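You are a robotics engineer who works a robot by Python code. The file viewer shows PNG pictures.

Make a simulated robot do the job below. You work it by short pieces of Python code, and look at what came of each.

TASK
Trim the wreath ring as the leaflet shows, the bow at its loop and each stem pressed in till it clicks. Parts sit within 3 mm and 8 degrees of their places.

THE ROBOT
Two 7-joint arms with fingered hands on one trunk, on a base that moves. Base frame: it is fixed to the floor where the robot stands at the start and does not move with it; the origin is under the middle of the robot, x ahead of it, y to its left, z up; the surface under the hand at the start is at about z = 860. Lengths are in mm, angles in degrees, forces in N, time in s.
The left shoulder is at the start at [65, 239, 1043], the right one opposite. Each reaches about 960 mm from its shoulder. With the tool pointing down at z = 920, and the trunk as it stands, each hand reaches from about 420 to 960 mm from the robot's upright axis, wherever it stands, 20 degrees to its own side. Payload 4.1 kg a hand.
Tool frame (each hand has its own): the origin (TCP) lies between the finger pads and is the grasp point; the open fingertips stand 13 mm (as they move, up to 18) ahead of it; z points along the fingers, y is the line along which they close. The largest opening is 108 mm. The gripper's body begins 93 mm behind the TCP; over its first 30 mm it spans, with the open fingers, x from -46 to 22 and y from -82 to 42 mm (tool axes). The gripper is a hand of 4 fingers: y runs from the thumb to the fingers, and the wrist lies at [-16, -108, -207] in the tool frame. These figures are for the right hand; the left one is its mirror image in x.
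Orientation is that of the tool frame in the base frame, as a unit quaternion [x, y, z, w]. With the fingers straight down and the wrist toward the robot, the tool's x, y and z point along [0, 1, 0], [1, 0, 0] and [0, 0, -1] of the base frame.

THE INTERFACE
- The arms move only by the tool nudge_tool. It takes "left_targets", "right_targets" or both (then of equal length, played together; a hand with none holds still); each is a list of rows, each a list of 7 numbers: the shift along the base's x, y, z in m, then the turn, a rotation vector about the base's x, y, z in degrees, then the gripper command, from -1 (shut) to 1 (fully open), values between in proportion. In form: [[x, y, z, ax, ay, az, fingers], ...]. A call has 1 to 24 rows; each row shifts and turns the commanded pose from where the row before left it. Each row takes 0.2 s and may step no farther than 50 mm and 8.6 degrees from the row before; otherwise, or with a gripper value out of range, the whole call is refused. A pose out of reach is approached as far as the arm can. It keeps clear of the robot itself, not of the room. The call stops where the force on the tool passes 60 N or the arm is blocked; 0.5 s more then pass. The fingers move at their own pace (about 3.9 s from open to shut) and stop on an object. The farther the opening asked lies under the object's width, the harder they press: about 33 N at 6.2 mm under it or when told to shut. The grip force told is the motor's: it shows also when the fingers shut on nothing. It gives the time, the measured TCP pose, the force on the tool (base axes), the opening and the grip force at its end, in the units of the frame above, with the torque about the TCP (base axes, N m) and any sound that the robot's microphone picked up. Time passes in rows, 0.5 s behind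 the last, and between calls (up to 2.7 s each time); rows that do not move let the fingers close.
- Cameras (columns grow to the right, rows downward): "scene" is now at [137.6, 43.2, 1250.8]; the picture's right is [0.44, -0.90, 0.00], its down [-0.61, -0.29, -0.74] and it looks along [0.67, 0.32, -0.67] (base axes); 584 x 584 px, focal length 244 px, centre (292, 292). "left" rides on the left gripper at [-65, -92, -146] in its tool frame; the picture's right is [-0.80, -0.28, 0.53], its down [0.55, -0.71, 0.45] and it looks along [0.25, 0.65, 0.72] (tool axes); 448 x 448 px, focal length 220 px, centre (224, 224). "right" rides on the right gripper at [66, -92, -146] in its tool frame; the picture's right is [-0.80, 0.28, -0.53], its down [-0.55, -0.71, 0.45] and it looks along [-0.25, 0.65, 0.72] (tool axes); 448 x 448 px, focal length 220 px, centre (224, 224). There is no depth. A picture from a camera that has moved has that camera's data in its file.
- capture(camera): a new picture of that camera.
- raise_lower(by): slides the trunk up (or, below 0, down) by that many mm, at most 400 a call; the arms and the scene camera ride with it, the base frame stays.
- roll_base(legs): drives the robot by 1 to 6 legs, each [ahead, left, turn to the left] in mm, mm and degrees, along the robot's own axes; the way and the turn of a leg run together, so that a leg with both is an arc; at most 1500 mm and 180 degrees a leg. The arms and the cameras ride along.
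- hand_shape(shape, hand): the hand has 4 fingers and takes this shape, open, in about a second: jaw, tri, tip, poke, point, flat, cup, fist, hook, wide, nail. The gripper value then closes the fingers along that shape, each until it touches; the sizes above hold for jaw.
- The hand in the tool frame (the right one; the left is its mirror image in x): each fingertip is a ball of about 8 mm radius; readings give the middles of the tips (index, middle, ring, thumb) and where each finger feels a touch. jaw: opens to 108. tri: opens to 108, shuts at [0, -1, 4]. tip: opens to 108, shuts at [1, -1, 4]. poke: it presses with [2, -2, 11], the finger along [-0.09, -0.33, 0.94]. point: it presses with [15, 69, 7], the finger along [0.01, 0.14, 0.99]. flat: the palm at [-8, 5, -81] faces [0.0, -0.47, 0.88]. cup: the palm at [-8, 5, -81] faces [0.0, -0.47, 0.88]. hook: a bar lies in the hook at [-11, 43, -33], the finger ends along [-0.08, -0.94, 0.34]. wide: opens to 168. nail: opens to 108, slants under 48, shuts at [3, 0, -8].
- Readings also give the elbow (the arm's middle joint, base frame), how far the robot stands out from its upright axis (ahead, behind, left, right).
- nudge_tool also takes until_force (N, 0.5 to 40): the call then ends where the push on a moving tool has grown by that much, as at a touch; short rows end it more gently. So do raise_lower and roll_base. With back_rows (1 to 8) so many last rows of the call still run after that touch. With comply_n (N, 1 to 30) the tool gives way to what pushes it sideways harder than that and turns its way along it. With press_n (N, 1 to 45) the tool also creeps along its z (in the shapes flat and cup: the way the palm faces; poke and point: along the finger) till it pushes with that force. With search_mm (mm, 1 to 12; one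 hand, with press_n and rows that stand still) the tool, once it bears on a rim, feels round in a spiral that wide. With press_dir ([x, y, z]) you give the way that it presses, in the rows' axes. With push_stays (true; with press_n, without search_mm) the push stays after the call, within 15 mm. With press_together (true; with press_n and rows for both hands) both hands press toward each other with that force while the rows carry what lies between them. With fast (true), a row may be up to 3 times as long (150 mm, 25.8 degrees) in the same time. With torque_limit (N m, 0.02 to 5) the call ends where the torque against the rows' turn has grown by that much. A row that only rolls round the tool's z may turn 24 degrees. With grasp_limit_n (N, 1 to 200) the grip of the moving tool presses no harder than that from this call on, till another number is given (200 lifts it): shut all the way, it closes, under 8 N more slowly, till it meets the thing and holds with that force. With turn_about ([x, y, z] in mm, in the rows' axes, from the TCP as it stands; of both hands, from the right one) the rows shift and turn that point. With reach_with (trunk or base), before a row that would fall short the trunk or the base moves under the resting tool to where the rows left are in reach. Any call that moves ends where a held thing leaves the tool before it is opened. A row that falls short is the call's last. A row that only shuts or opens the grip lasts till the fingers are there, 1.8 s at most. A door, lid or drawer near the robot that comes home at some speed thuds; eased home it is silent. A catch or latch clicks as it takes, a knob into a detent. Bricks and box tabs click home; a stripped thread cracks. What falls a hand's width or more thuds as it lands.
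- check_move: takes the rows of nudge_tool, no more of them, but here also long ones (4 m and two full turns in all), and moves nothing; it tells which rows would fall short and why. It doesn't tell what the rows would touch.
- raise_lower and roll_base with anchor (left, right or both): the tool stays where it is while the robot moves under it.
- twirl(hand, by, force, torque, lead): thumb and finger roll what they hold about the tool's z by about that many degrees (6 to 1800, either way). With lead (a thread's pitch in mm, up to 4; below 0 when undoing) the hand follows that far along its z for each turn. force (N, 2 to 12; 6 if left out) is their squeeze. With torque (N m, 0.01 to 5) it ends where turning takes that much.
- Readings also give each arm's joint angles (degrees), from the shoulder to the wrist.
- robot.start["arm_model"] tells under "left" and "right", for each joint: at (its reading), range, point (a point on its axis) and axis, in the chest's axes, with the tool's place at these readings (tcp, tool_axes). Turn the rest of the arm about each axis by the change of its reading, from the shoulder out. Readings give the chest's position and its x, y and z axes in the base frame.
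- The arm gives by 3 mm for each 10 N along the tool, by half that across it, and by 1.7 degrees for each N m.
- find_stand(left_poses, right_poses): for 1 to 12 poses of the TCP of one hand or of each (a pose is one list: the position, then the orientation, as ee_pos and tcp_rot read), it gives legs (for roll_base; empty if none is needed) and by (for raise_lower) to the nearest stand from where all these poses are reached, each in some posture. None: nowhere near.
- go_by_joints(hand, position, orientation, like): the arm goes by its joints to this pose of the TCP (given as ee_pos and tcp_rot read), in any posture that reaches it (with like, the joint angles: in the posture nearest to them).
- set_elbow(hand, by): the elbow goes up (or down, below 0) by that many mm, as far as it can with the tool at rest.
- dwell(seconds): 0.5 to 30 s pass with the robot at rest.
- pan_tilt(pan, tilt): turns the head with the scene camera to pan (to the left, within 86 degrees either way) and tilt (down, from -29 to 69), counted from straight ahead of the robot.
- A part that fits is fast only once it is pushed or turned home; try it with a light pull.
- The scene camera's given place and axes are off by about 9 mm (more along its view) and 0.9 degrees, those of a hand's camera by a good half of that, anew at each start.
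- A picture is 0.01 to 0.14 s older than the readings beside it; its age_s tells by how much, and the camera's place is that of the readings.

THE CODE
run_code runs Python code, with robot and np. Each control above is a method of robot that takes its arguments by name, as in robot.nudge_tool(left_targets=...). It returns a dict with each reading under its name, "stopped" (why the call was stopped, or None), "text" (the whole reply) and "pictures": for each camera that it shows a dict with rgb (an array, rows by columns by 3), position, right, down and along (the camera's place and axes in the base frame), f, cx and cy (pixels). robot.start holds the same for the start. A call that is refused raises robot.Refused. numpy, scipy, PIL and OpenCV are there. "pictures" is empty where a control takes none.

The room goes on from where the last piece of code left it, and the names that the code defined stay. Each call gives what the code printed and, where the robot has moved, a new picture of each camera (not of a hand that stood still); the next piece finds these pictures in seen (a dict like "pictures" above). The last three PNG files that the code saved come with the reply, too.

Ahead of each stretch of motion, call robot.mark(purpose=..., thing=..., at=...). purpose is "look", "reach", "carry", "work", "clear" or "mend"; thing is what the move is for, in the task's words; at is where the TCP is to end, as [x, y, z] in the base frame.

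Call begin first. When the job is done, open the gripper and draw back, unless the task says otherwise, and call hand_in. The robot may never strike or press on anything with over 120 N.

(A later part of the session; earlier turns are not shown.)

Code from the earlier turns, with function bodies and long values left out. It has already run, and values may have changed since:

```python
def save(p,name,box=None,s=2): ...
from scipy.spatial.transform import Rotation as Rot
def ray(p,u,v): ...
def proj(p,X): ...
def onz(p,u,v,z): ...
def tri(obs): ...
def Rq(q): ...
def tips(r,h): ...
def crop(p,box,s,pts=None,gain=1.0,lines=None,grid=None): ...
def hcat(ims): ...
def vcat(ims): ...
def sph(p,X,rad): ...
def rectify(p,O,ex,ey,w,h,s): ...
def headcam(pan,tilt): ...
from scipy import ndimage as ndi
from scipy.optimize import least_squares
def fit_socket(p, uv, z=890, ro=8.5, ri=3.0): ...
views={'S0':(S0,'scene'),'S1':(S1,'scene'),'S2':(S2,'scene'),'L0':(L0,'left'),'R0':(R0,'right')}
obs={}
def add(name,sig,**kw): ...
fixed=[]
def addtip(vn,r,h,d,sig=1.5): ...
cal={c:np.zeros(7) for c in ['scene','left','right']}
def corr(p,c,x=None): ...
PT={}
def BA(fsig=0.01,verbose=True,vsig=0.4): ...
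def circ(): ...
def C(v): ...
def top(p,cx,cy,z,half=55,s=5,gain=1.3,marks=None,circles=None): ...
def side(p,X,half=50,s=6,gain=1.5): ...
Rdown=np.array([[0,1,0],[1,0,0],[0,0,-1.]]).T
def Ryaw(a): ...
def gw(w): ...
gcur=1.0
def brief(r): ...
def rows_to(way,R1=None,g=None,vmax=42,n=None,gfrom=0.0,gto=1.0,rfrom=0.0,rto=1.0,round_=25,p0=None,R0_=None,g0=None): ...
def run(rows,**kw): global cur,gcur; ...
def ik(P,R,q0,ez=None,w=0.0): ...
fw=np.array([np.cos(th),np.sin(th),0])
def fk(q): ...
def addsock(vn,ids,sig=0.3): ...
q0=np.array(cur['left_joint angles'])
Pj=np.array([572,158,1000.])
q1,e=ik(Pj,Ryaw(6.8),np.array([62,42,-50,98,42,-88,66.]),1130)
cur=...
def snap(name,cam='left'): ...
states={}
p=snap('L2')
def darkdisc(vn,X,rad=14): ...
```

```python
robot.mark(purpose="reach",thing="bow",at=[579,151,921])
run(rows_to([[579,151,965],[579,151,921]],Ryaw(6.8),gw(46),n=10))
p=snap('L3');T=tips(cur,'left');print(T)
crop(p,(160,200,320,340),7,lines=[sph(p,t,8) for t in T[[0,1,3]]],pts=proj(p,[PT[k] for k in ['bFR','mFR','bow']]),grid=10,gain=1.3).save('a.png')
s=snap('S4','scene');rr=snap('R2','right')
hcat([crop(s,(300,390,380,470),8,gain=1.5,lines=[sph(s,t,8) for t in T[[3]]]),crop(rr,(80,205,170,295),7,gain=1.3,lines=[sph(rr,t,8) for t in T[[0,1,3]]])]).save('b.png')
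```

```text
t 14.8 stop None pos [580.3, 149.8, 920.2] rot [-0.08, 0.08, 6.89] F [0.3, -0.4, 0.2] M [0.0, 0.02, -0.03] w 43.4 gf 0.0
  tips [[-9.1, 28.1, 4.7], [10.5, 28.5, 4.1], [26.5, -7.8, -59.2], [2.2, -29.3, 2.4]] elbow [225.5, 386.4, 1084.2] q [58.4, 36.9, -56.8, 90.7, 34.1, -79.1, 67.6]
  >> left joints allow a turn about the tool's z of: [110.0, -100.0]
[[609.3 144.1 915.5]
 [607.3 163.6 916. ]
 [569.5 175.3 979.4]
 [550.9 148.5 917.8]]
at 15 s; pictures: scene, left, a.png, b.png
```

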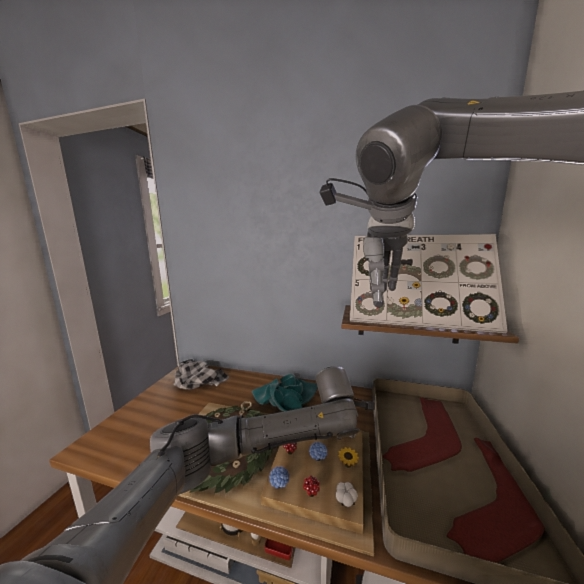

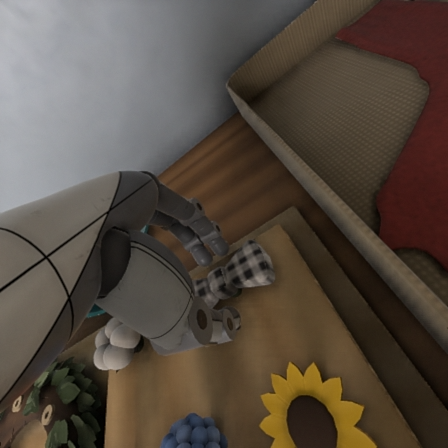

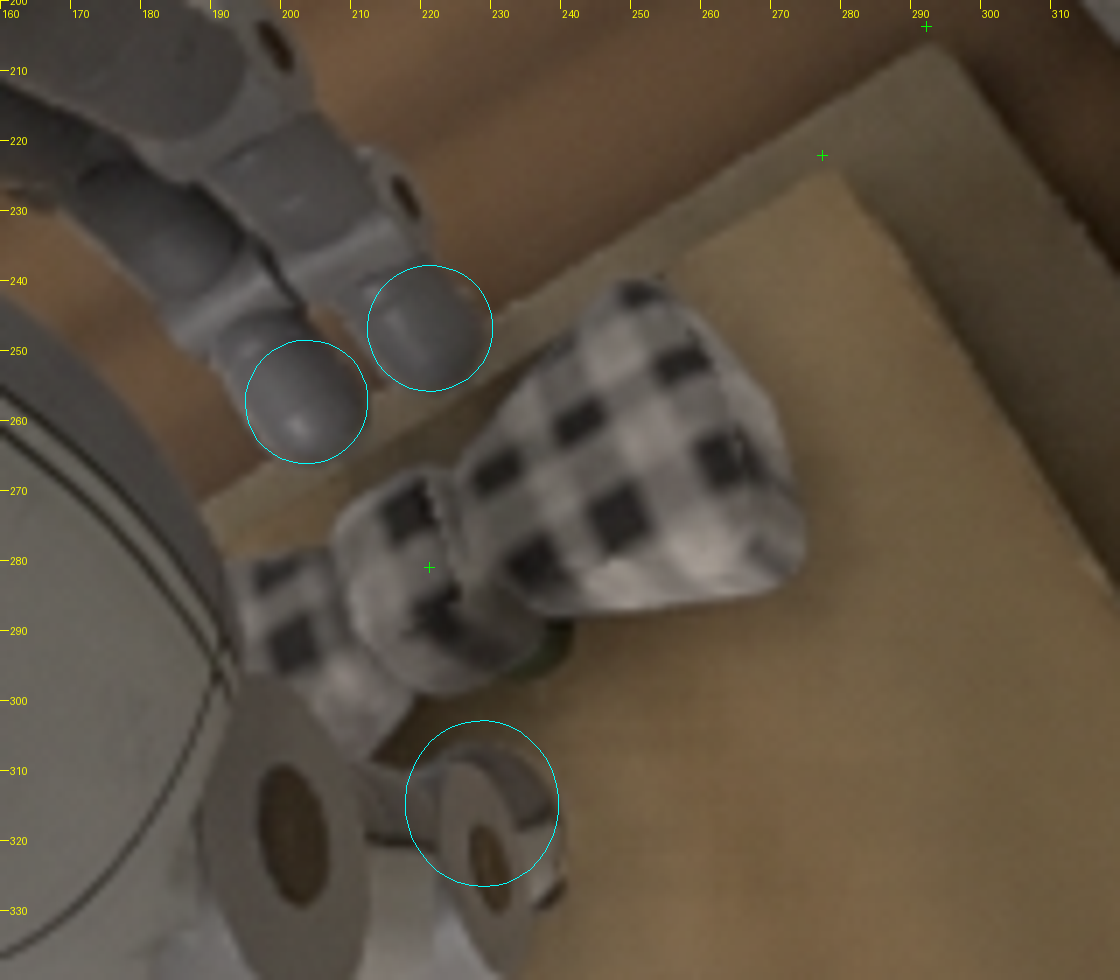

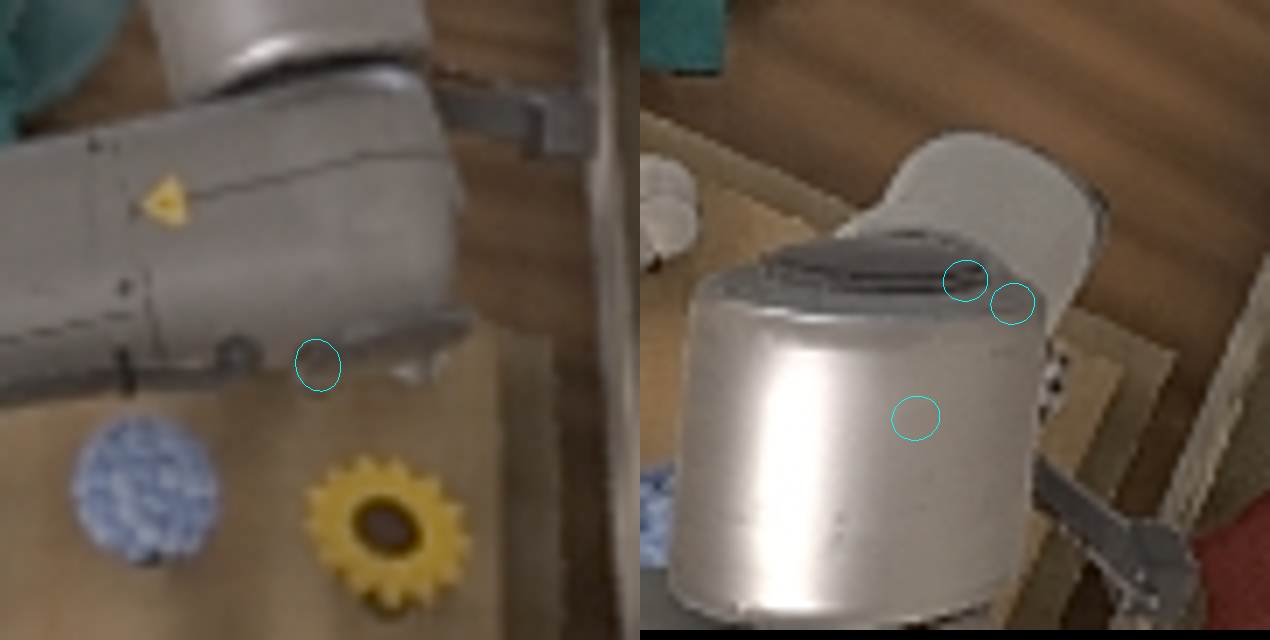

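```python
addsock('L3',[1],0.4)
add('mFR',.5,L3=(160+933/7,200+42/7));add('bFR',.5,L3=(160+830/7,200+168/7))
# plaid squares on top of the bow as tie points
def blob(vn,X,rad=4.5):
    p=C(vn);X=np.array(X,float)
    for it in range(4):
        a=rectify(p,X+[rad,rad,0],[0,-1,0],[-1,0,0],2*rad,2*rad,10).astype(float).mean(-1)
        w=np.clip(np.percentile(a,45)-a,0,None);v,u=ndi.center_of_mass(w);X=X+[rad-v/10,rad-u/10,0]
    return proj(p,X)
B=PT['bow'].copy()
for k,(u,v) in enumerate([(263,223),(323,226),(381,218),(384,279)]):
    X=np.array([B[0]+50-v/5,B[1]+50-u/5,922])
    for vn in ['R0','L2','L3']: obs[(vn,'q%d'%k)]=(blob(vn,X),0.4)
addtip('L3',cur,'left',{0:(160+421/7,200+328/7),1:(160+299/7,200+398/7)},1.0)
EV={}
def BA(fsig=0.01,show=(),vsig=0.7,vrot=0.12,pts=()):
    names=sorted({n for v,n in obs});vns=[v for v in views if any(w==v for w,n in obs)]
    for n in names:
        if n not in PT: PT[n]=tri([(corr(*views[v]),*obs[(v,m)][0]) for v,m in obs if m==n])[0]
    cs=list(cal);x0=np.concatenate([cal[c] for c in cs]+[PT[n] for n in names]+[EV.get(v,np.zeros(6)) for v in vns]);o=21+3*len(names)
    G={v:([names.index(n) for w,n in obs if w==v],np.array([obs[(w,n)][0] for w,n in obs if w==v]),np.array([obs[(w,n)][1] for w,n in obs if w==v])) for v in vns}
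    si=[names.index('s%d'%i) for i in range(8)];bi=[names.index('bFL'),names.index('bFR')];mi=[names.index('mFL'),names.index('mFR')]
    def f(x,det=False):
        X=x[21:o].reshape(-1,3);E=x[o:].reshape(-1,6);out=[];D={}
        for k,v in enumerate(vns):
            c=cs.index(views[v][1]);p=corr(*views[v],x[7*c:7*c+7]+np.append(E[k],0));idx,uv,sg=G[v]
            e=proj(p,X[idx])-uv;out.append((e/sg[:,None]).ravel())
            if det: D[v]={names[i]:a.round(1).tolist() for i,a in zip(idx,e) if np.abs(a).max()>0.7};D[v]['rms']=round(float(np.sqrt((e**2).mean())),2);D[v]['E']=E[k].round(2).tolist()
            F=[a for a in fixed if a[0]==v]
            if F:
                p2=p if c==0 else corr(*views[v],x[7*c:7*c+7])
                e=proj(p2,np.array([a[1] for a in F]))-np.array([a[2] for a in F]);out.append((e/np.array([a[3] for a in F])[:,None]).ravel())
                if det: D[v]['tips']=e.round(1).tolist()
        out.append(x[:21]/np.array([6,6,9,.7,.7,.7,fsig]+[4,4,5,.45,.45,.45,fsig]*2))
        out.append((E/np.array([vsig]*3+[vrot]*3)).ravel())
        for ii in (si,bi,mi): z=X[ii,2];out.append((z-z.mean())/0.2)
        return D if det else np.concatenate(out)
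    s=least_squares(f,x0,loss='soft_l1',f_scale=2,xtol=1e-7,ftol=1e-5)
    for i,c in enumerate(cs): cal[c]=s.x[7*i:7*i+7]
    for i,n in enumerate(names): PT[n]=s.x[21+3*i:24+3*i]
    for k,v in enumerate(vns): EV[v]=s.x[o+6*k:o+6*k+6]
    print('cost',round(s.cost,1),'left',cal['left'].round(2).tolist())
    for v,d in f(s.x,True).items():
        if v in show: print(v,d)
    for n in names:
        if pts=='all' or n in pts: print(n,PT[n])
def C(v): return corr(*views[v],cal[views[v][1]]+np.append(EV.get(v,np.zeros(6)),0))
def truepose(v):
    a=corr(*views[v]);b=C(v);Ra=np.stack([a['right'],a['down'],a['along']],1);Rb=np.stack([b['right'],b['down'],b['along']],1);D=Rb@np.linalg.inv(Ra)
    s=states[v];return b['position']+D@(np.array(s['left_ee_pos'])-a['position']),D@Rq(s['left_tcp_rot'])
BA(show=['L0','L1','L2','L3','R0'],pts='all');circ()
for v in ['L2','L3']:
    P,R=truepose(v);print(v,P,np.degrees(Rot.from_matrix(R@Rdown.T).as_rotvec()).round(2).tolist(),'bow in tool',R.T@(PT['bow']-P))
hcat([top(C(v),*PT['bow'][:2],PT['q2'][2],half=50) for v in ['R0','L2','L3']]).save('b.png')
```

```text
L3 1 [-1.26, 3.71] [ 9.7 14.2  1.5]
cost 26.5 left [2.59, -6.43, 5.47, 0.27, 0.39, -0.57, -0.0]
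L0 {'rms': 0.16, 'E': [0.06, -0.19, -0.17, 0.01, 0.01, -0.03], 'tips': [[0.8, 0.3], [-1.3, -0.3], [0.2, -0.2], [-1.2, -3.0]]}
R0 {'rms': 0.13, 'E': [0.07, 0.04, 0.0, -0.04, 0.04, -0.01], 'tips': [[0.2, -1.4], [-0.4, 1.7]]}
L1 {'rms': 0.1, 'E': [-0.07, 0.01, 0.07, -0.01, -0.03, 0.02]}
L2 {'rms': 0.21, 'E': [0.36, 0.32, -0.46, -0.11, -0.01, -0.01], 'tips': [[0.5, 0.7], [-1.4, 0.4]]}
L3 {'rms': 0.12, 'E': [-0.69, -0.44, 0.47, 0.16, 0.02, -0.01], 'tips': [[0.7, -0.0], [0.6, 0.5]]}
bFL [593.5 318.7 893.5]
bFR [619.7  92.6 893.5]
bow [578.2 150.5 914.8]
cotA [563.6 270.1 919.1]
five [ 762.5  145.3 1321.4]
mFL [582.2 649.  867.2]
mFR [649.9  74.2 867.2]
q0 [583.  147.3 923.8]
q1 [583.1 135.8 923.6]
q2 [584.4 124.8 923.6]
q3 [572.3 123.4 923.4]
redA [468.3 268.8 916.9]
s0 [548.9 479.4 898.9]
s1 [527.5 402.3 899. ]
s2 [457.7 363.  899. ]
s3 [380.4 384.7 899. ]
s4 [341.1 454.8 899. ]
s5 [362.7 532.2 899. ]
s6 [433.  571.2 899. ]
s7 [510.1 549.2 899. ]
shelf [ 665.1  173.1 1209.8]
sun [487.5 113.9 921.9]
[445.2 467.1 899. ] [104.4 104.8 104.8 104.8 104.8 105.1 104.9 104.7] [6.7 6.8 6.9 6.8 6.8 6.7 6.7 6.7]
L2 [572.9 156.6 993.7] [-0.05, 0.16, 6.96] bow in tool [-6.6  4.7 79. ]
L3 [581.5 150.1 920.5] [-0.14, -0.04, 6.8] bow in tool [ 0.8 -3.2  5.7]
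at 15 s; pictures: b.png
```

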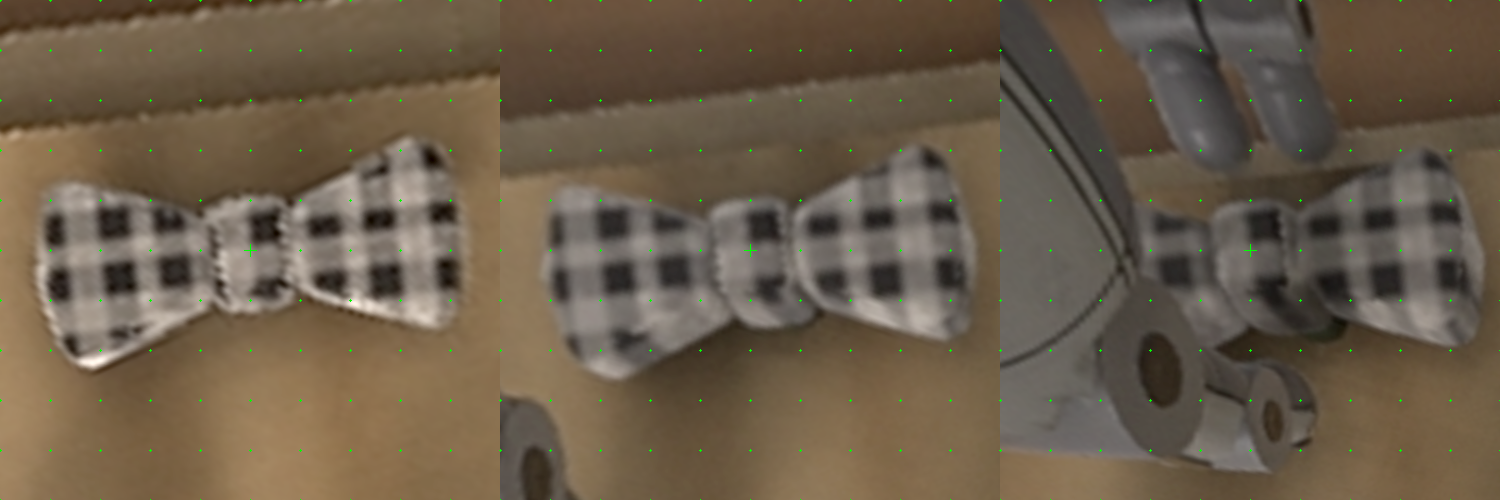

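```python
robot.mark(purpose="reach",thing="bow",at=[577,149.4,917])
d=(-3.3*fw+[0,0,-3.2])/1000/2
run([[*d,0,0,0,gw(40)],[*d,0,0,0,gw(35)],[0,0,0,0,0,0,gw(8)],[0,0,0,0,0,0,gw(8)],[0,0,0,0,0,0,gw(8)]],grasp_limit_n=25)
def handpic(name,box=(160,215,300,345),s=7,pts=None,lines=(),gain=1.3):
    p=snap(name);T=tips(cur,'left')
    return crop(p,box,s,lines=[sph(p,t,8) for t in T[[0,1,3]]]+list(lines),pts=None if pts is None else proj(p,pts),grid=10,gain=gain)
handpic('L4',(160,200,320,340),pts=[PT[k] for k in ['bFR','mFR','q0','q1','q2','q3']]).save('a.png')
```

```text
t 17.0 stop None pos [576.0, 149.8, 918.4] rot [0.0, 0.0, 6.89] F [0.7, 0.0, -0.3] M [0.01, 0.01, 0.02] w 17.7 gf 24.6
  tips [[-9.9, 17.1, 3.7], [8.2, 16.9, 4.5], [27.1, -6.2, -68.7], [-0.2, -15.5, 1.7]] elbow [222.9, 391.6, 1079.7] q [57.8, 37.1, -56.9, 91.5, 33.6, -79.3, 68.0]
  >> left_mean force: [0.77, 0.08, 0.17]
  >> left_touch: [[-9.0, 12.9, 4.0], [9.6, 12.6, 4.3], -, [0.2, -9.8, 1.3]]
  >> left joints allow a turn about the tool's z of: [110.0, -100.0]
at 17 s; pictures: scene, left, a.png
```

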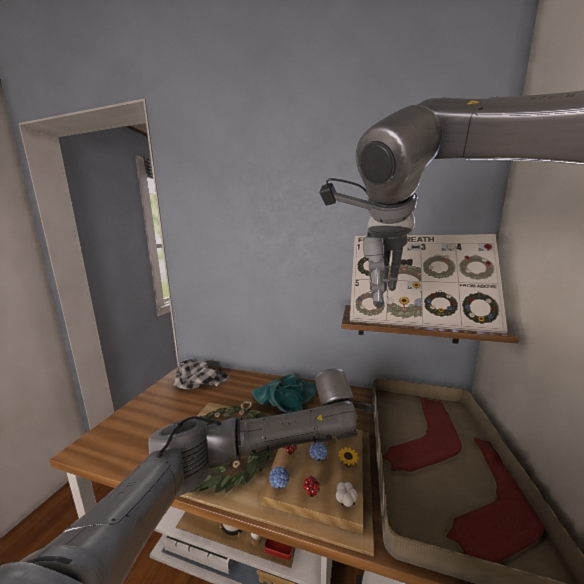

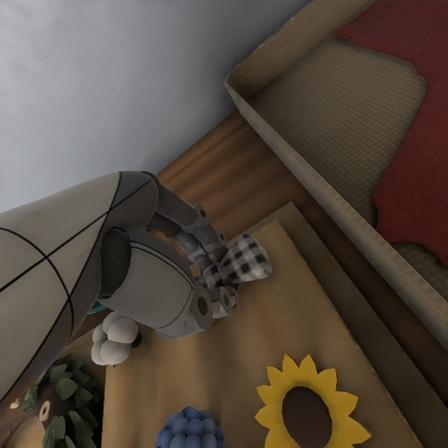

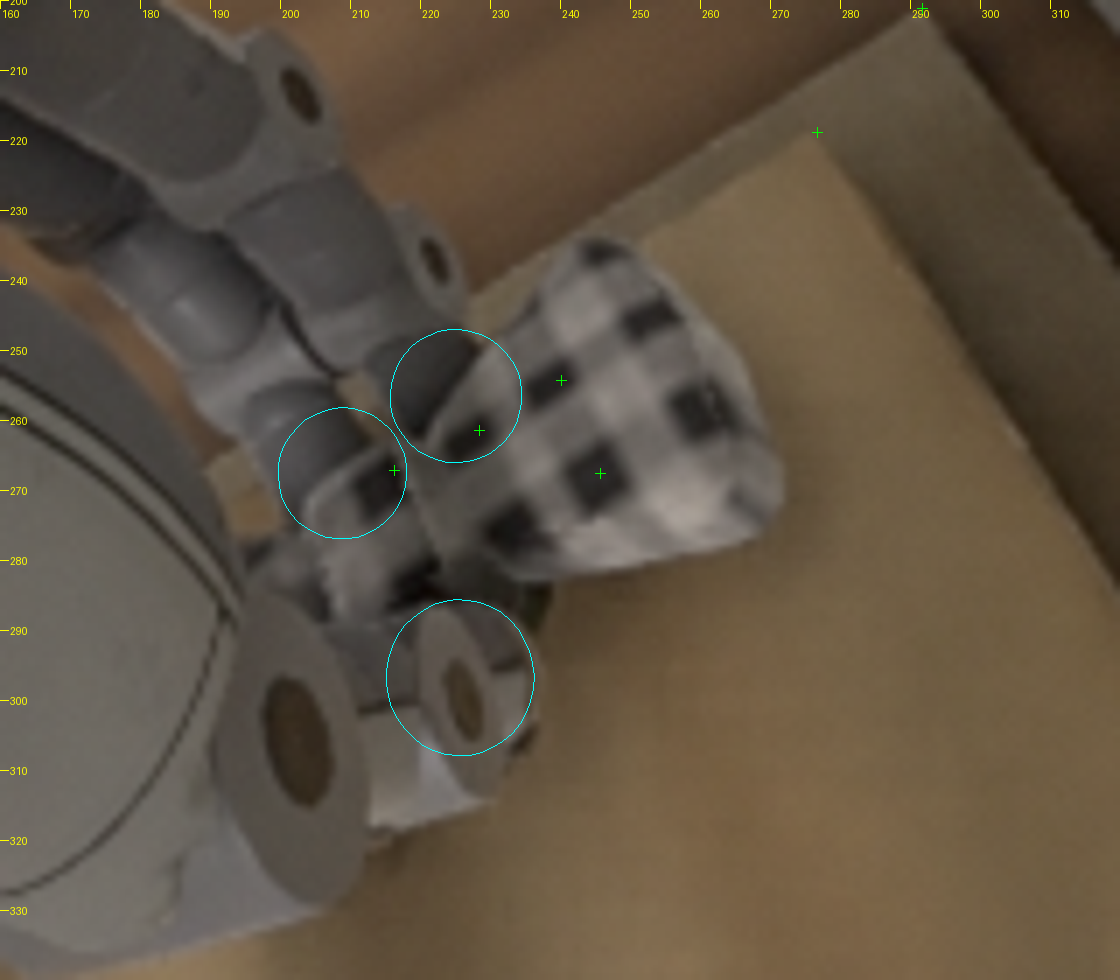

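```python
P=np.array(cur['left_ee_pos']);tgt=PT['s0'].copy();tgt[:2]+=P[:2]-np.array([577.0,150.3]);tgt[2]=P[2]+48
robot.mark(purpose="carry",thing="bow",at=[*tgt[:2].round(1).tolist(),924])
rows=rows_to([P+[0,0,82],[*tgt[:2],P[2]+82],tgt],round_=35,vmax=36)
print(len(rows),robot.check_move(left_targets=rows)['text'][:200])
run(rows)
a=handpic('L5',(170,215,300,345),s=6,pts=[PT['s0']])
hcat([crop(C('L4'),(170,215,300,345),6,gain=1.3,grid=10),a]).save('a.png')
s=snap('S5','scene');rr=snap('R3','right')
crop(s,(205,355,295,435),10,gain=1.5,grid=10).save('b.png')
```

```text
18 every row is in reach
left fingertips at the last pose, as now bent (base frame): [[566.0, 471.0, 963.0], [564.0, 490.0, 963.0], [539.0, 505.0, 1036.0], [533.0, 477.0, 965.0]]
t 21.2 stop None pos [547.2, 479.1, 964.3] rot [-0.08, 0.08, 6.89] F [0.2, -0.4, -0.8] M [0.02, 0.01, 0.01] w 16.2 gf 25.1
  tips [[-9.9, 17.1, 3.7], [10.4, 16.3, 4.0], [27.3, -5.6, -70.9], [0.1, -15.5, 3.2]] elbow [101.2, 554.1, 1145.8] q [45.6, 67.7, -42.2, 91.0, 55.5, -62.3, 40.4]
  >> left_touch: [[-9.1, 12.7, 3.7], [10.2, 11.5, 5.2], -, [0.0, -10.2, 1.6]]
  >> left joints allow a turn about the tool's z of: [80.0, -120.0]
at 21 s; pictures: scene, left, a.png, b.png
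```

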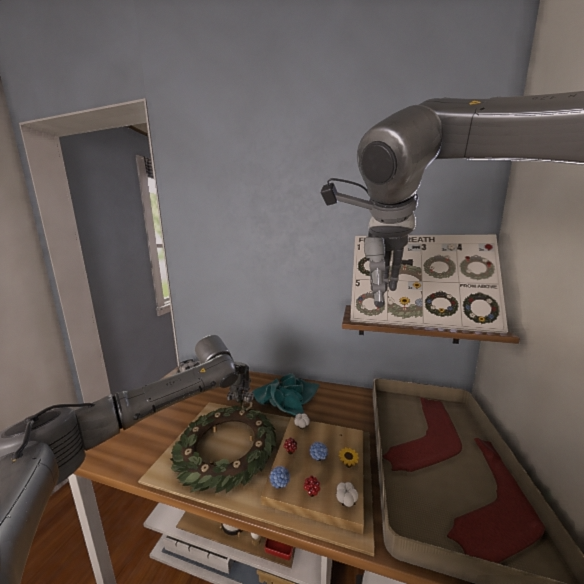

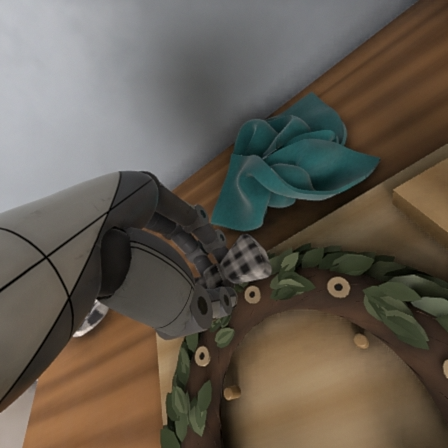

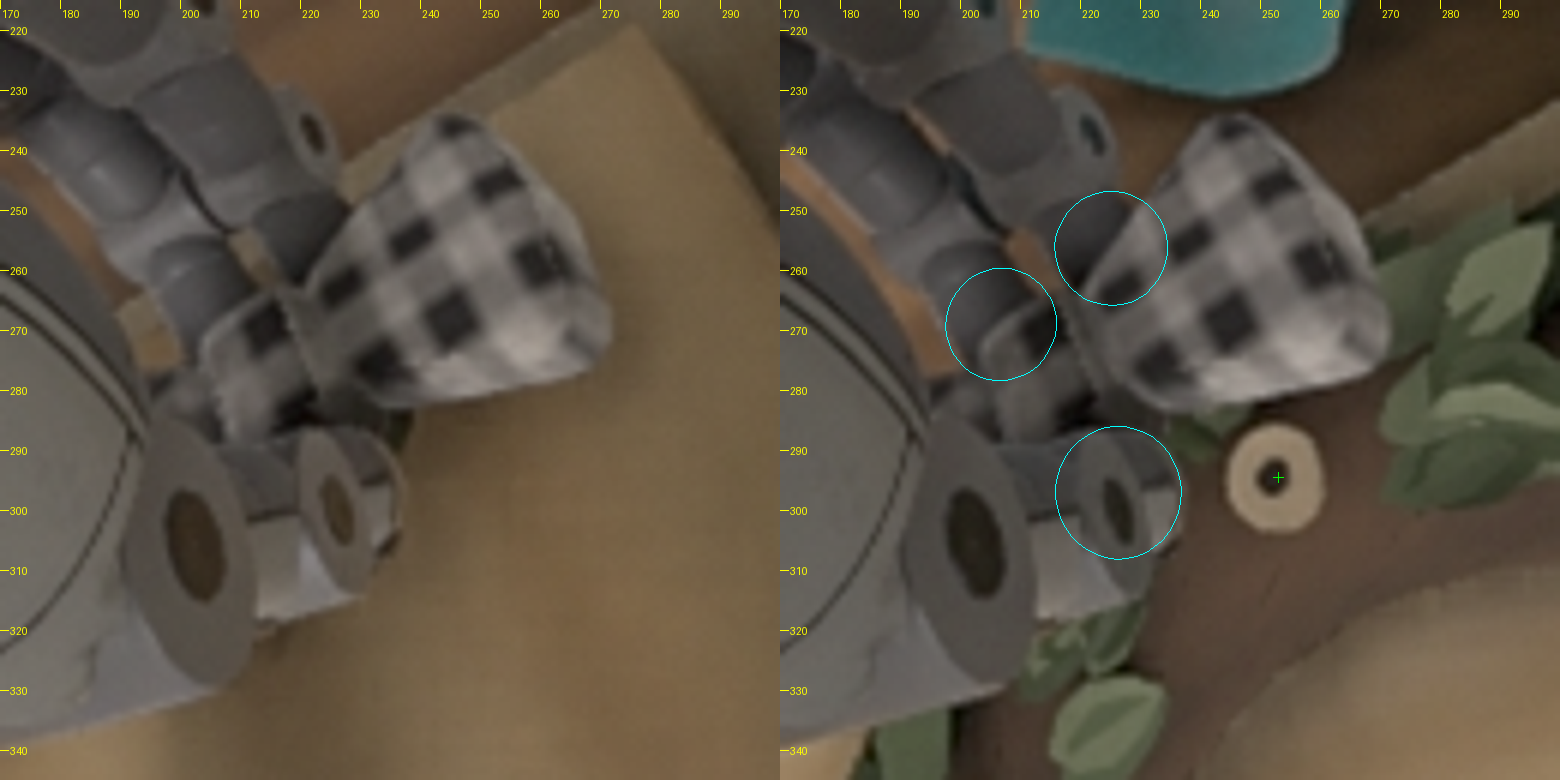

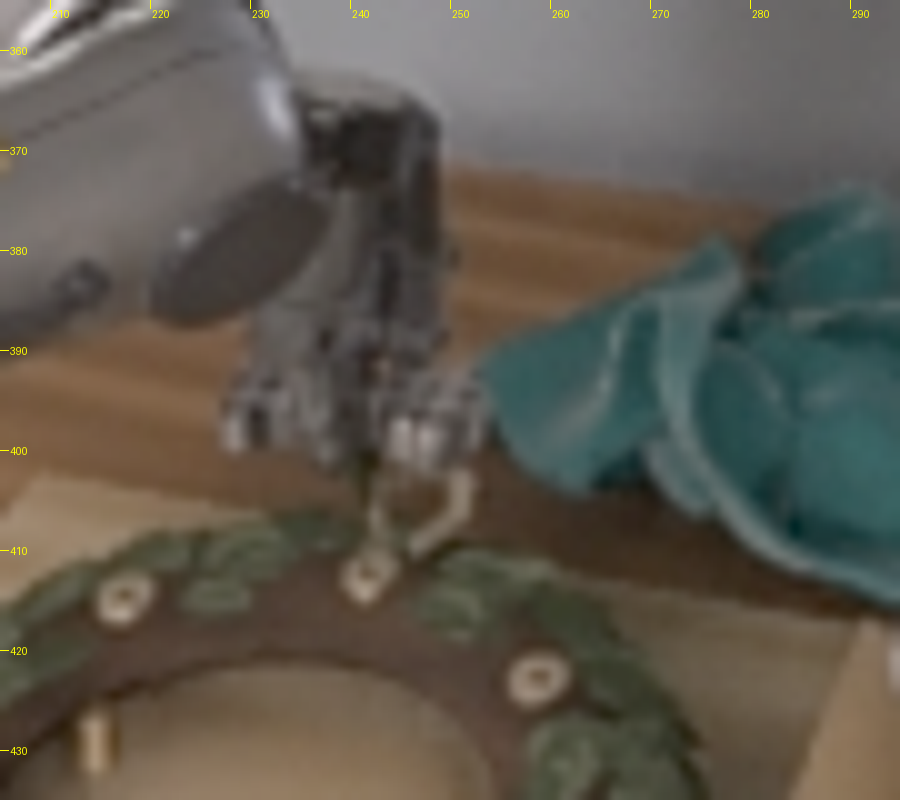

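```python
addsock('L5',[0,1,7],0.2)
add('mFR',.5,L4=(160+925/7,200+12/7));add('bFR',.5,L4=(160+815/7,200+132/7))
add('bFL',.6,L5=(392.5,189.3))
addsock('L4',[1],0.5)
BA(show=['L2','L3','L4','L5'],pts=['bow','s0','s1','q0','bFL'])
Bc=PT['bow']+[-0.9,-0.2,0];Bc[2]=PT['bFL'][2]
P4,R4=truepose('L4');P5,R5=truepose('L5');print(P4,P5)
base_t=R4.T@(Bc-P4);print('hole in tool',base_t)
# bow yaw from plaid squares
Q0=np.array([PT['q%d'%k] for k in range(4)])
for v,Pv in [('L4',P4),('L5',P5)]:
    Qs=Q0+(Pv-P4);Qn=np.array([onz(C(v),*blob(v,q),q[2]) for q in Qs]);print(v,(Qn-Qs).round(1).tolist())
p=C('L5');ax=[P5+R5@(base_t+[0,0,k]) for k in (0,5,10,15,20,25)]
def ring3(p,X,rad,R=np.eye(3)):
    t=np.linspace(0,2*np.pi,40);return proj(p,np.array(X)+rad*np.stack([np.cos(t),np.sin(t),0*t],1)@R.T)
hcat([crop(p,(222,272,266,310),16,gain=2.0,grid=5),crop(p,(222,272,266,310),16,pts=proj(p,ax),lines=[ring3(p,ax[0],7)],gain=2.0,grid=5)]).save('a.png')
s=C('S5');hcat([crop(s,(225,390,260,420),20,gain=2,pts=proj(s,ax+[PT['s0']])),crop(p,(380,175,410,205),20,gain=1.5,grid=5)]).save('b.png')
print('socket in tool',R5.T@(PT['s0']-P5))
```

```text
L5 0 [-0.7, 0.0] [8.8 3.1 0.8]
L5 1 [-0.92, 0.22] [8.7 3.2 0.6]
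L5 7 [-0.51, 0.33] [8.8 3.1 0.8]
L4 1 [-0.69, 0.52] [9.3 2.5 2. ]
cost 27.9 left [2.61, -6.43, 5.51, 0.27, 0.39, -0.57, -0.0]
L2 {'rms': 0.22, 'E': [0.29, 0.31, -0.47, -0.12, -0.02, -0.01], 'tips': [[0.5, 0.7], [-1.4, 0.4]]}
L3 {'rms': 0.11, 'E': [-0.74, -0.44, 0.42, 0.15, 0.02, 0.0], 'tips': [[0.7, -0.0], [0.5, 0.5]]}
L4 {'rms': 0.19, 'E': [0.03, -0.03, 0.22, 0.03, 0.01, -0.02]}
L5 {'rms': 0.06, 'E': [0.27, -0.09, -0.15, 0.01, 0.05, 0.01]}
bFL [593.9 319.1 893.1]
bow [578.3 150.6 914.6]
q0 [583.1 147.4 923.6]
s0 [549.  479.6 898.9]
s1 [527.5 402.5 899. ]
[576.2 149.8 918.2] [547.1 478.7 964.2]
hole in tool [ 0.6  1.2 25.1]
L4 [[-0.9, 1.6, 0.0], [-0.3, 1.6, 0.0], [0.3, 1.4, 0.0], [-0.1, 0.4, 0.0]]
L5 [[-1.6, 2.0, 0.0], [-0.8, 2.1, 0.0], [-0.1, 1.8, 0.0], [-0.5, 0.7, 0.0]]
socket in tool [ 0.8  2.1 65.3]
at 21 s; pictures: a.png, b.png
```

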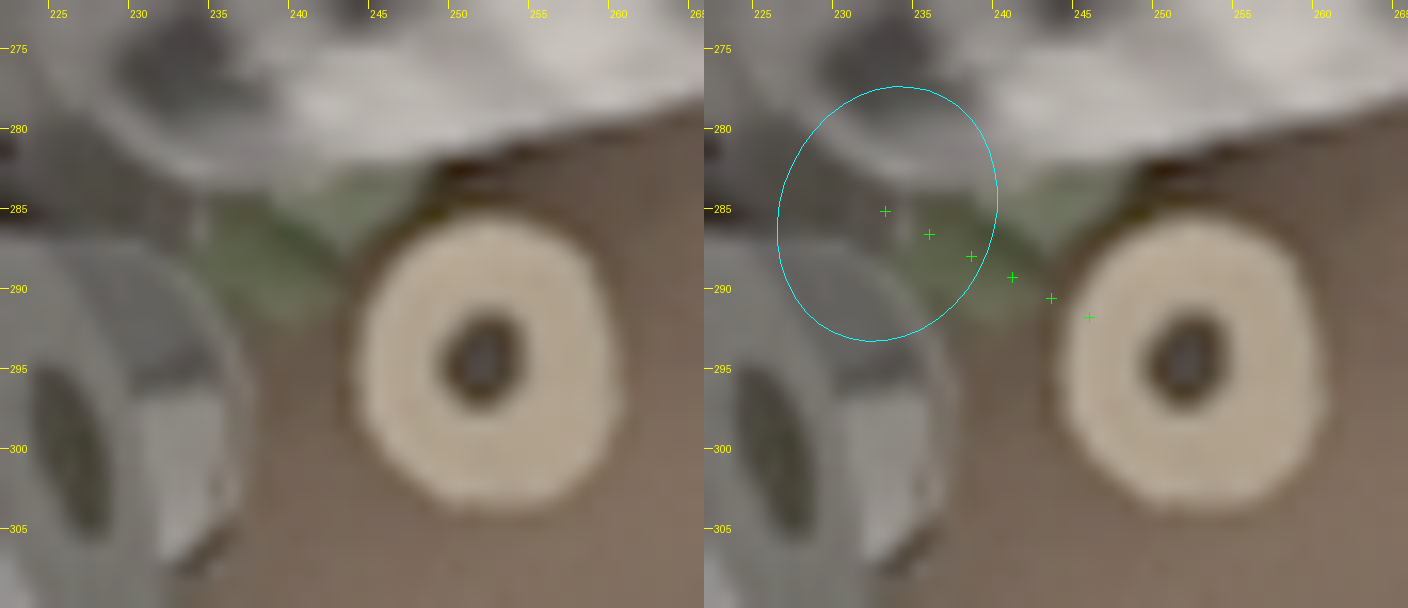

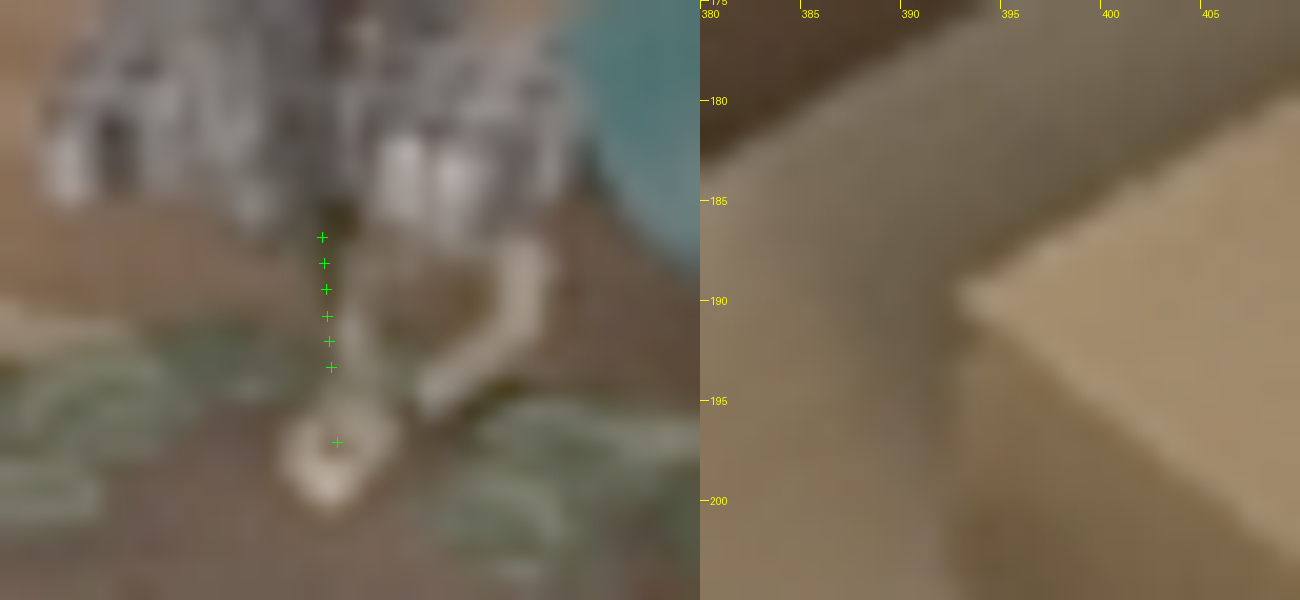

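```python
robot.mark(purpose="work",thing="bow",at=[548,479.4,924])
dxy=(R5@np.array([0.2,0.9,0]))[:2]
steps=[5,5,5,5,3,3,3,3,3,3,2,2]
rows=[[*(dxy/3000 if i<3 else (0,0)),-s/1000,0,0,0,gcur] for i,s in enumerate(steps)]
run(rows,until_force=5)
a=handpic('L6',(170,215,300,345),s=6,pts=[PT['s0']])
hcat([crop(C('L5'),(170,215,300,345),6,gain=1.3,grid=10),a]).save('a.png')
```

```text
t 23.3 stop stopped in row 8 (left hand): the force on the tool changed by as much as was asked; the commanded pose now lies on the row's line, as far along as the tool got pos [550.0, 477.9, 942.4] rot [0.0, 0.16, 6.89] F [-1.3, 0.2, -0.1] M [0.01, 0.03, 0.0] w 16.1 gf 24.6
  tips [[-9.9, 17.1, 3.7], [9.2, 15.9, 3.1], [27.3, -5.6, -70.9], [-0.1, -16.0, 2.9]] elbow [101.8, 550.8, 1132.3] q [44.4, 66.1, -42.7, 89.5, 53.9, -60.6, 40.4]
  >> left_touch: [[-9.9, 12.5, 3.8], [9.1, 11.4, 4.4], -, [-0.4, -10.8, 1.6]]
  >> left joints allow a turn about the tool's z of: [80.0, -120.0]
  >> stopped in row 8 (left hand): the force on the tool changed by as much as was asked; the commanded pose now lies on the row's line, as far along as the tool got
at 23 s; pictures: scene, left, a.png
```

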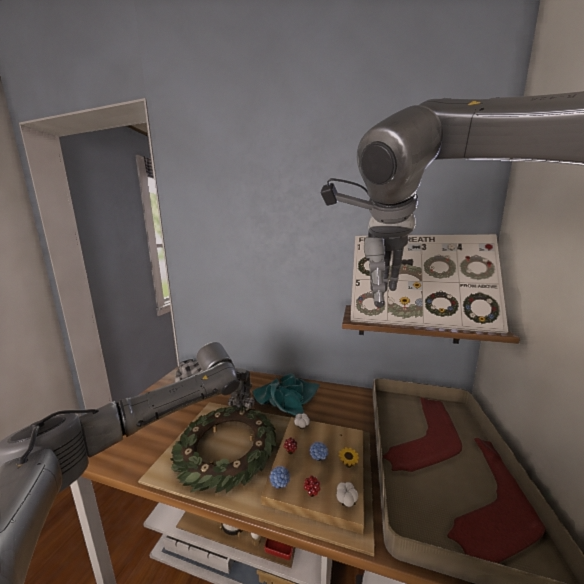

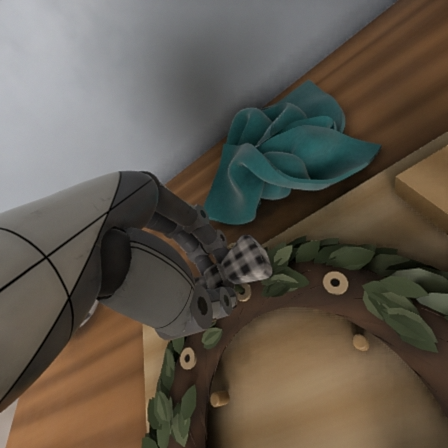

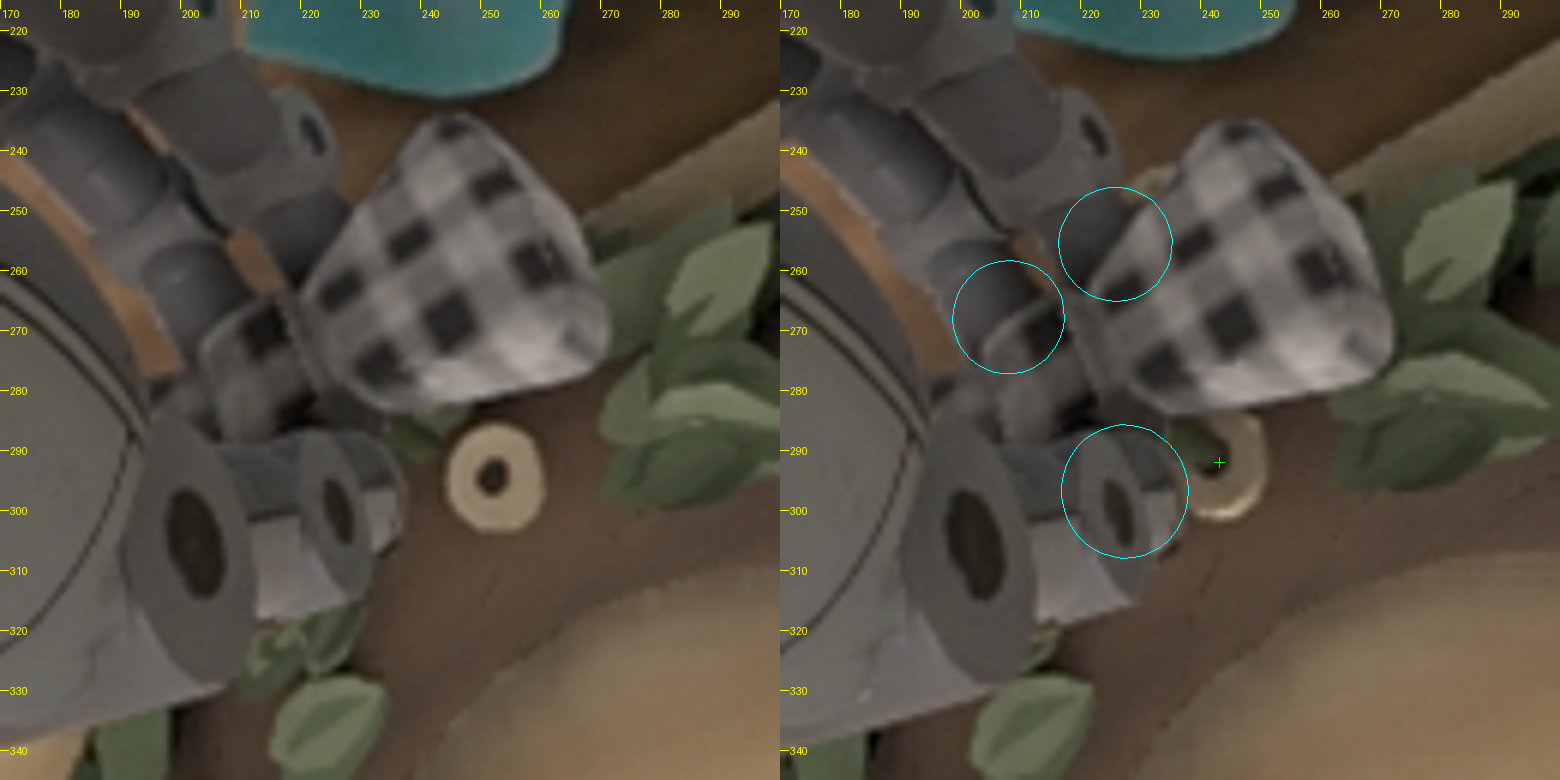

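```python
def locate(vn,ids,extra=None,verbose=True):
    # pose of one hand view against the known sockets
    p=corr(*views[vn]);X=[];U=[]
    for i in ids:
        uv=proj(p,PT['s%d'%i]);q,pr=fit_socket(p,uv,z=PT['s%d'%i][2]);q,pr=fit_socket(p,q,z=PT['s%d'%i][2]);X.append(PT['s%d'%i]);U.append(q)
        if verbose: print(' s',i,(q-uv).round(2).tolist(),pr)
    for Xe,ue in extra or []: X.append(Xe);U.append(ue)
    X=np.array(X);U=np.array(U)
    f=lambda e:np.r_[((proj(corr(*views[vn],cal['left']+np.append(e,0)),X)-U)/0.2).ravel(),e/np.array([.7]*3+[.12]*3)]
    EV[vn]=least_squares(f,np.zeros(6)).x;P,R=truepose(vn);print(vn,'true',P,np.degrees(Rot.from_matrix(R@Rdown.T).as_rotvec()).round(2).tolist());return P,R
P6,R6=locate('L6',[1,7]);print('socket in tool',R6.T@(PT['s0']-P6))
p=C('L6');ax=[P6+R6@(base_t+[0,0,k]) for k in (0,5,10,15,20)]
hcat([crop(p,(222,272,266,310),16,gain=2.0,grid=5),crop(p,(222,272,266,310),16,pts=proj(p,ax),lines=[ring3(p,PT['s0'],3.1),ring3(p,PT['s0'],8.8)],gain=2.0,grid=5)]).save('a.png')
s=snap('S6','scene');crop(s,(225,390,260,420),20,gain=2,pts=proj(s,ax+[PT['s0']])).save('b.png')
```

```text
s 1 [-1.2, -0.31] [8.8 3.2 0.5]
 s 7 [-1.35, -0.5] [8.9 3.1 0.8]
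L6 true [549.6 477.3 941.6] [-0.1, 0.2, 6.96]
socket in tool [ 2.4 -0.1 42.7]
at 23 s; pictures: a.png, b.png
```

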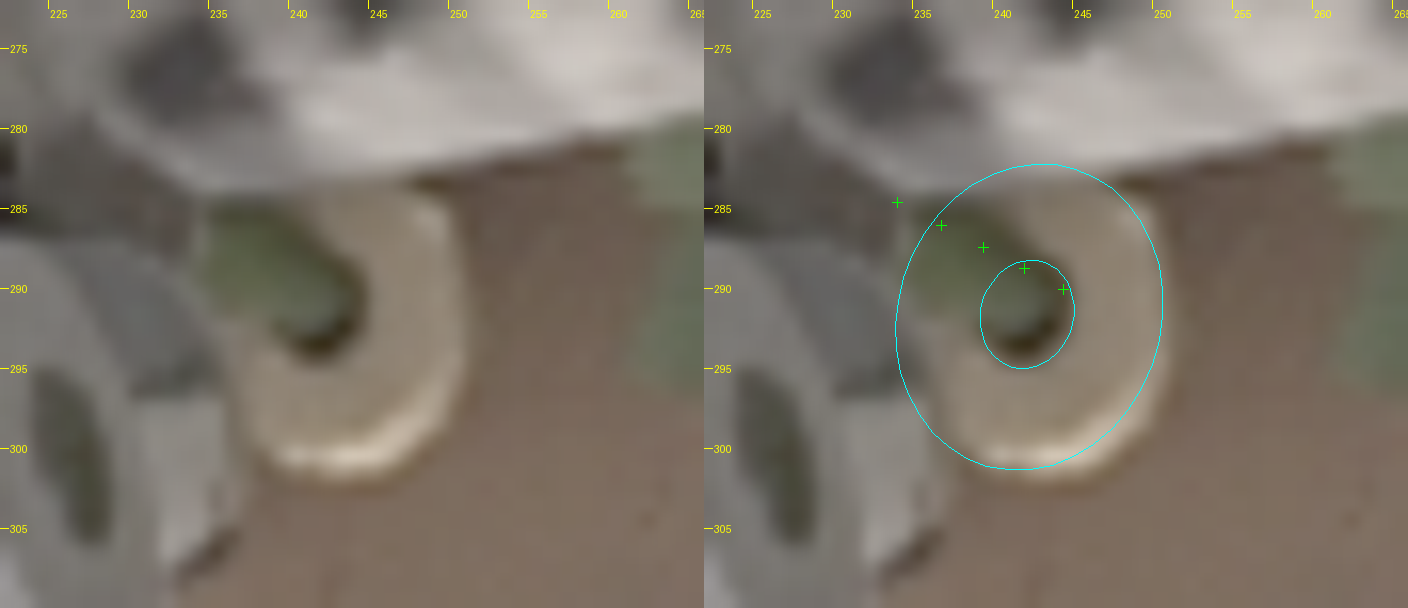

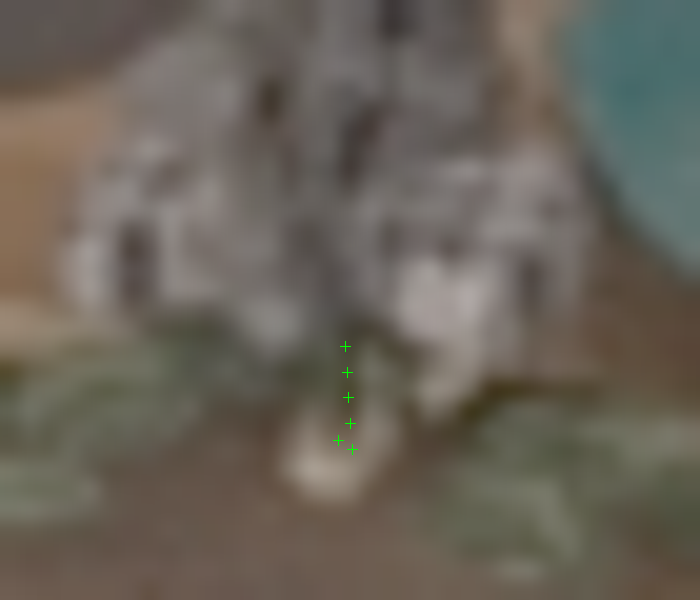

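```python
robot.mark(purpose="work",thing="bow",at=[548.5,479,924])
run([[-0.0012,0.0014,0,0,0,0,gcur]])
snap('L7');P7,R7=locate('L7',[1,7]);print('socket in tool',R7.T@(PT['s0']-P7))
run([[0,0,0,0,0,0,gcur]]*3,press_n=18,search_mm=3)
a=handpic('L8',(170,215,300,345),s=6,pts=[PT['s0']])
hcat([crop(C('L7'),(222,272,266,310),16,gain=2.0,grid=5),a]).save('a.png')
```

```text
t 24.0 stop None pos [547.5, 480.3, 942.2] rot [0.0, 0.0, 6.81] F [0.6, -1.3, -0.2] M [-0.03, 0.0, -0.01] w 16.2 gf 25.0
  tips [[-9.9, 17.1, 3.7], [9.2, 15.9, 3.1], [27.3, -5.6, -70.9], [-0.1, -16.0, 2.9]] elbow [97.6, 554.4, 1133.8] q [44.0, 66.5, -42.6, 89.7, 53.9, -60.3, 40.4]
  >> left_touch: [[-9.1, 12.1, 4.4], [9.2, 10.5, 4.2], -, [0.5, -9.9, 2.1]]
  >> left joints allow a turn about the tool's z of: [80.0, -120.0]
 s 1 [0.42, -1.64] [8.7 3.2 0.6]
 s 7 [0.39, -1.62] [8.7 3.1 0.7]
L7 true [546.5 481.1 941.9] [0.04, 0.07, 6.88]
socket in tool [-1.9  2.4 43. ]
t 35.8 stop stopped in row 3 (left hand): the held thing left the tool; the commanded pose is now the measured one pos [553.8, 479.5, 918.3] rot [0.97, 1.62, 6.57] F [0.4, 0.0, 2.4] M [-0.08, -0.03, -0.01] w 8.6 gf 0.0
  tips [[-9.1, 10.3, 4.0], [10.0, 11.9, 4.0], [27.1, -7.3, -59.4], [-0.1, -14.0, 2.9]] elbow [108.5, 543.5, 1118.9] q [44.4, 63.7, -43.5, 86.3, 52.9, -60.6, 38.5]
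  >> left_mean force: [0.42, 0.16, 5.5]
  >> left_touch: [[-14.1, 11.5, 13.3], -, -, -]
  >> left joints allow a turn about the tool's z of: [70.0, -110.0]
  >> the left tool went since the first touch: [4.6, -1.2, -0.6]
  >> stopped in row 3 (left hand): the held thing left the tool; the commanded pose is now the measured one
at 36 s; pictures: scene, left, a.png
```

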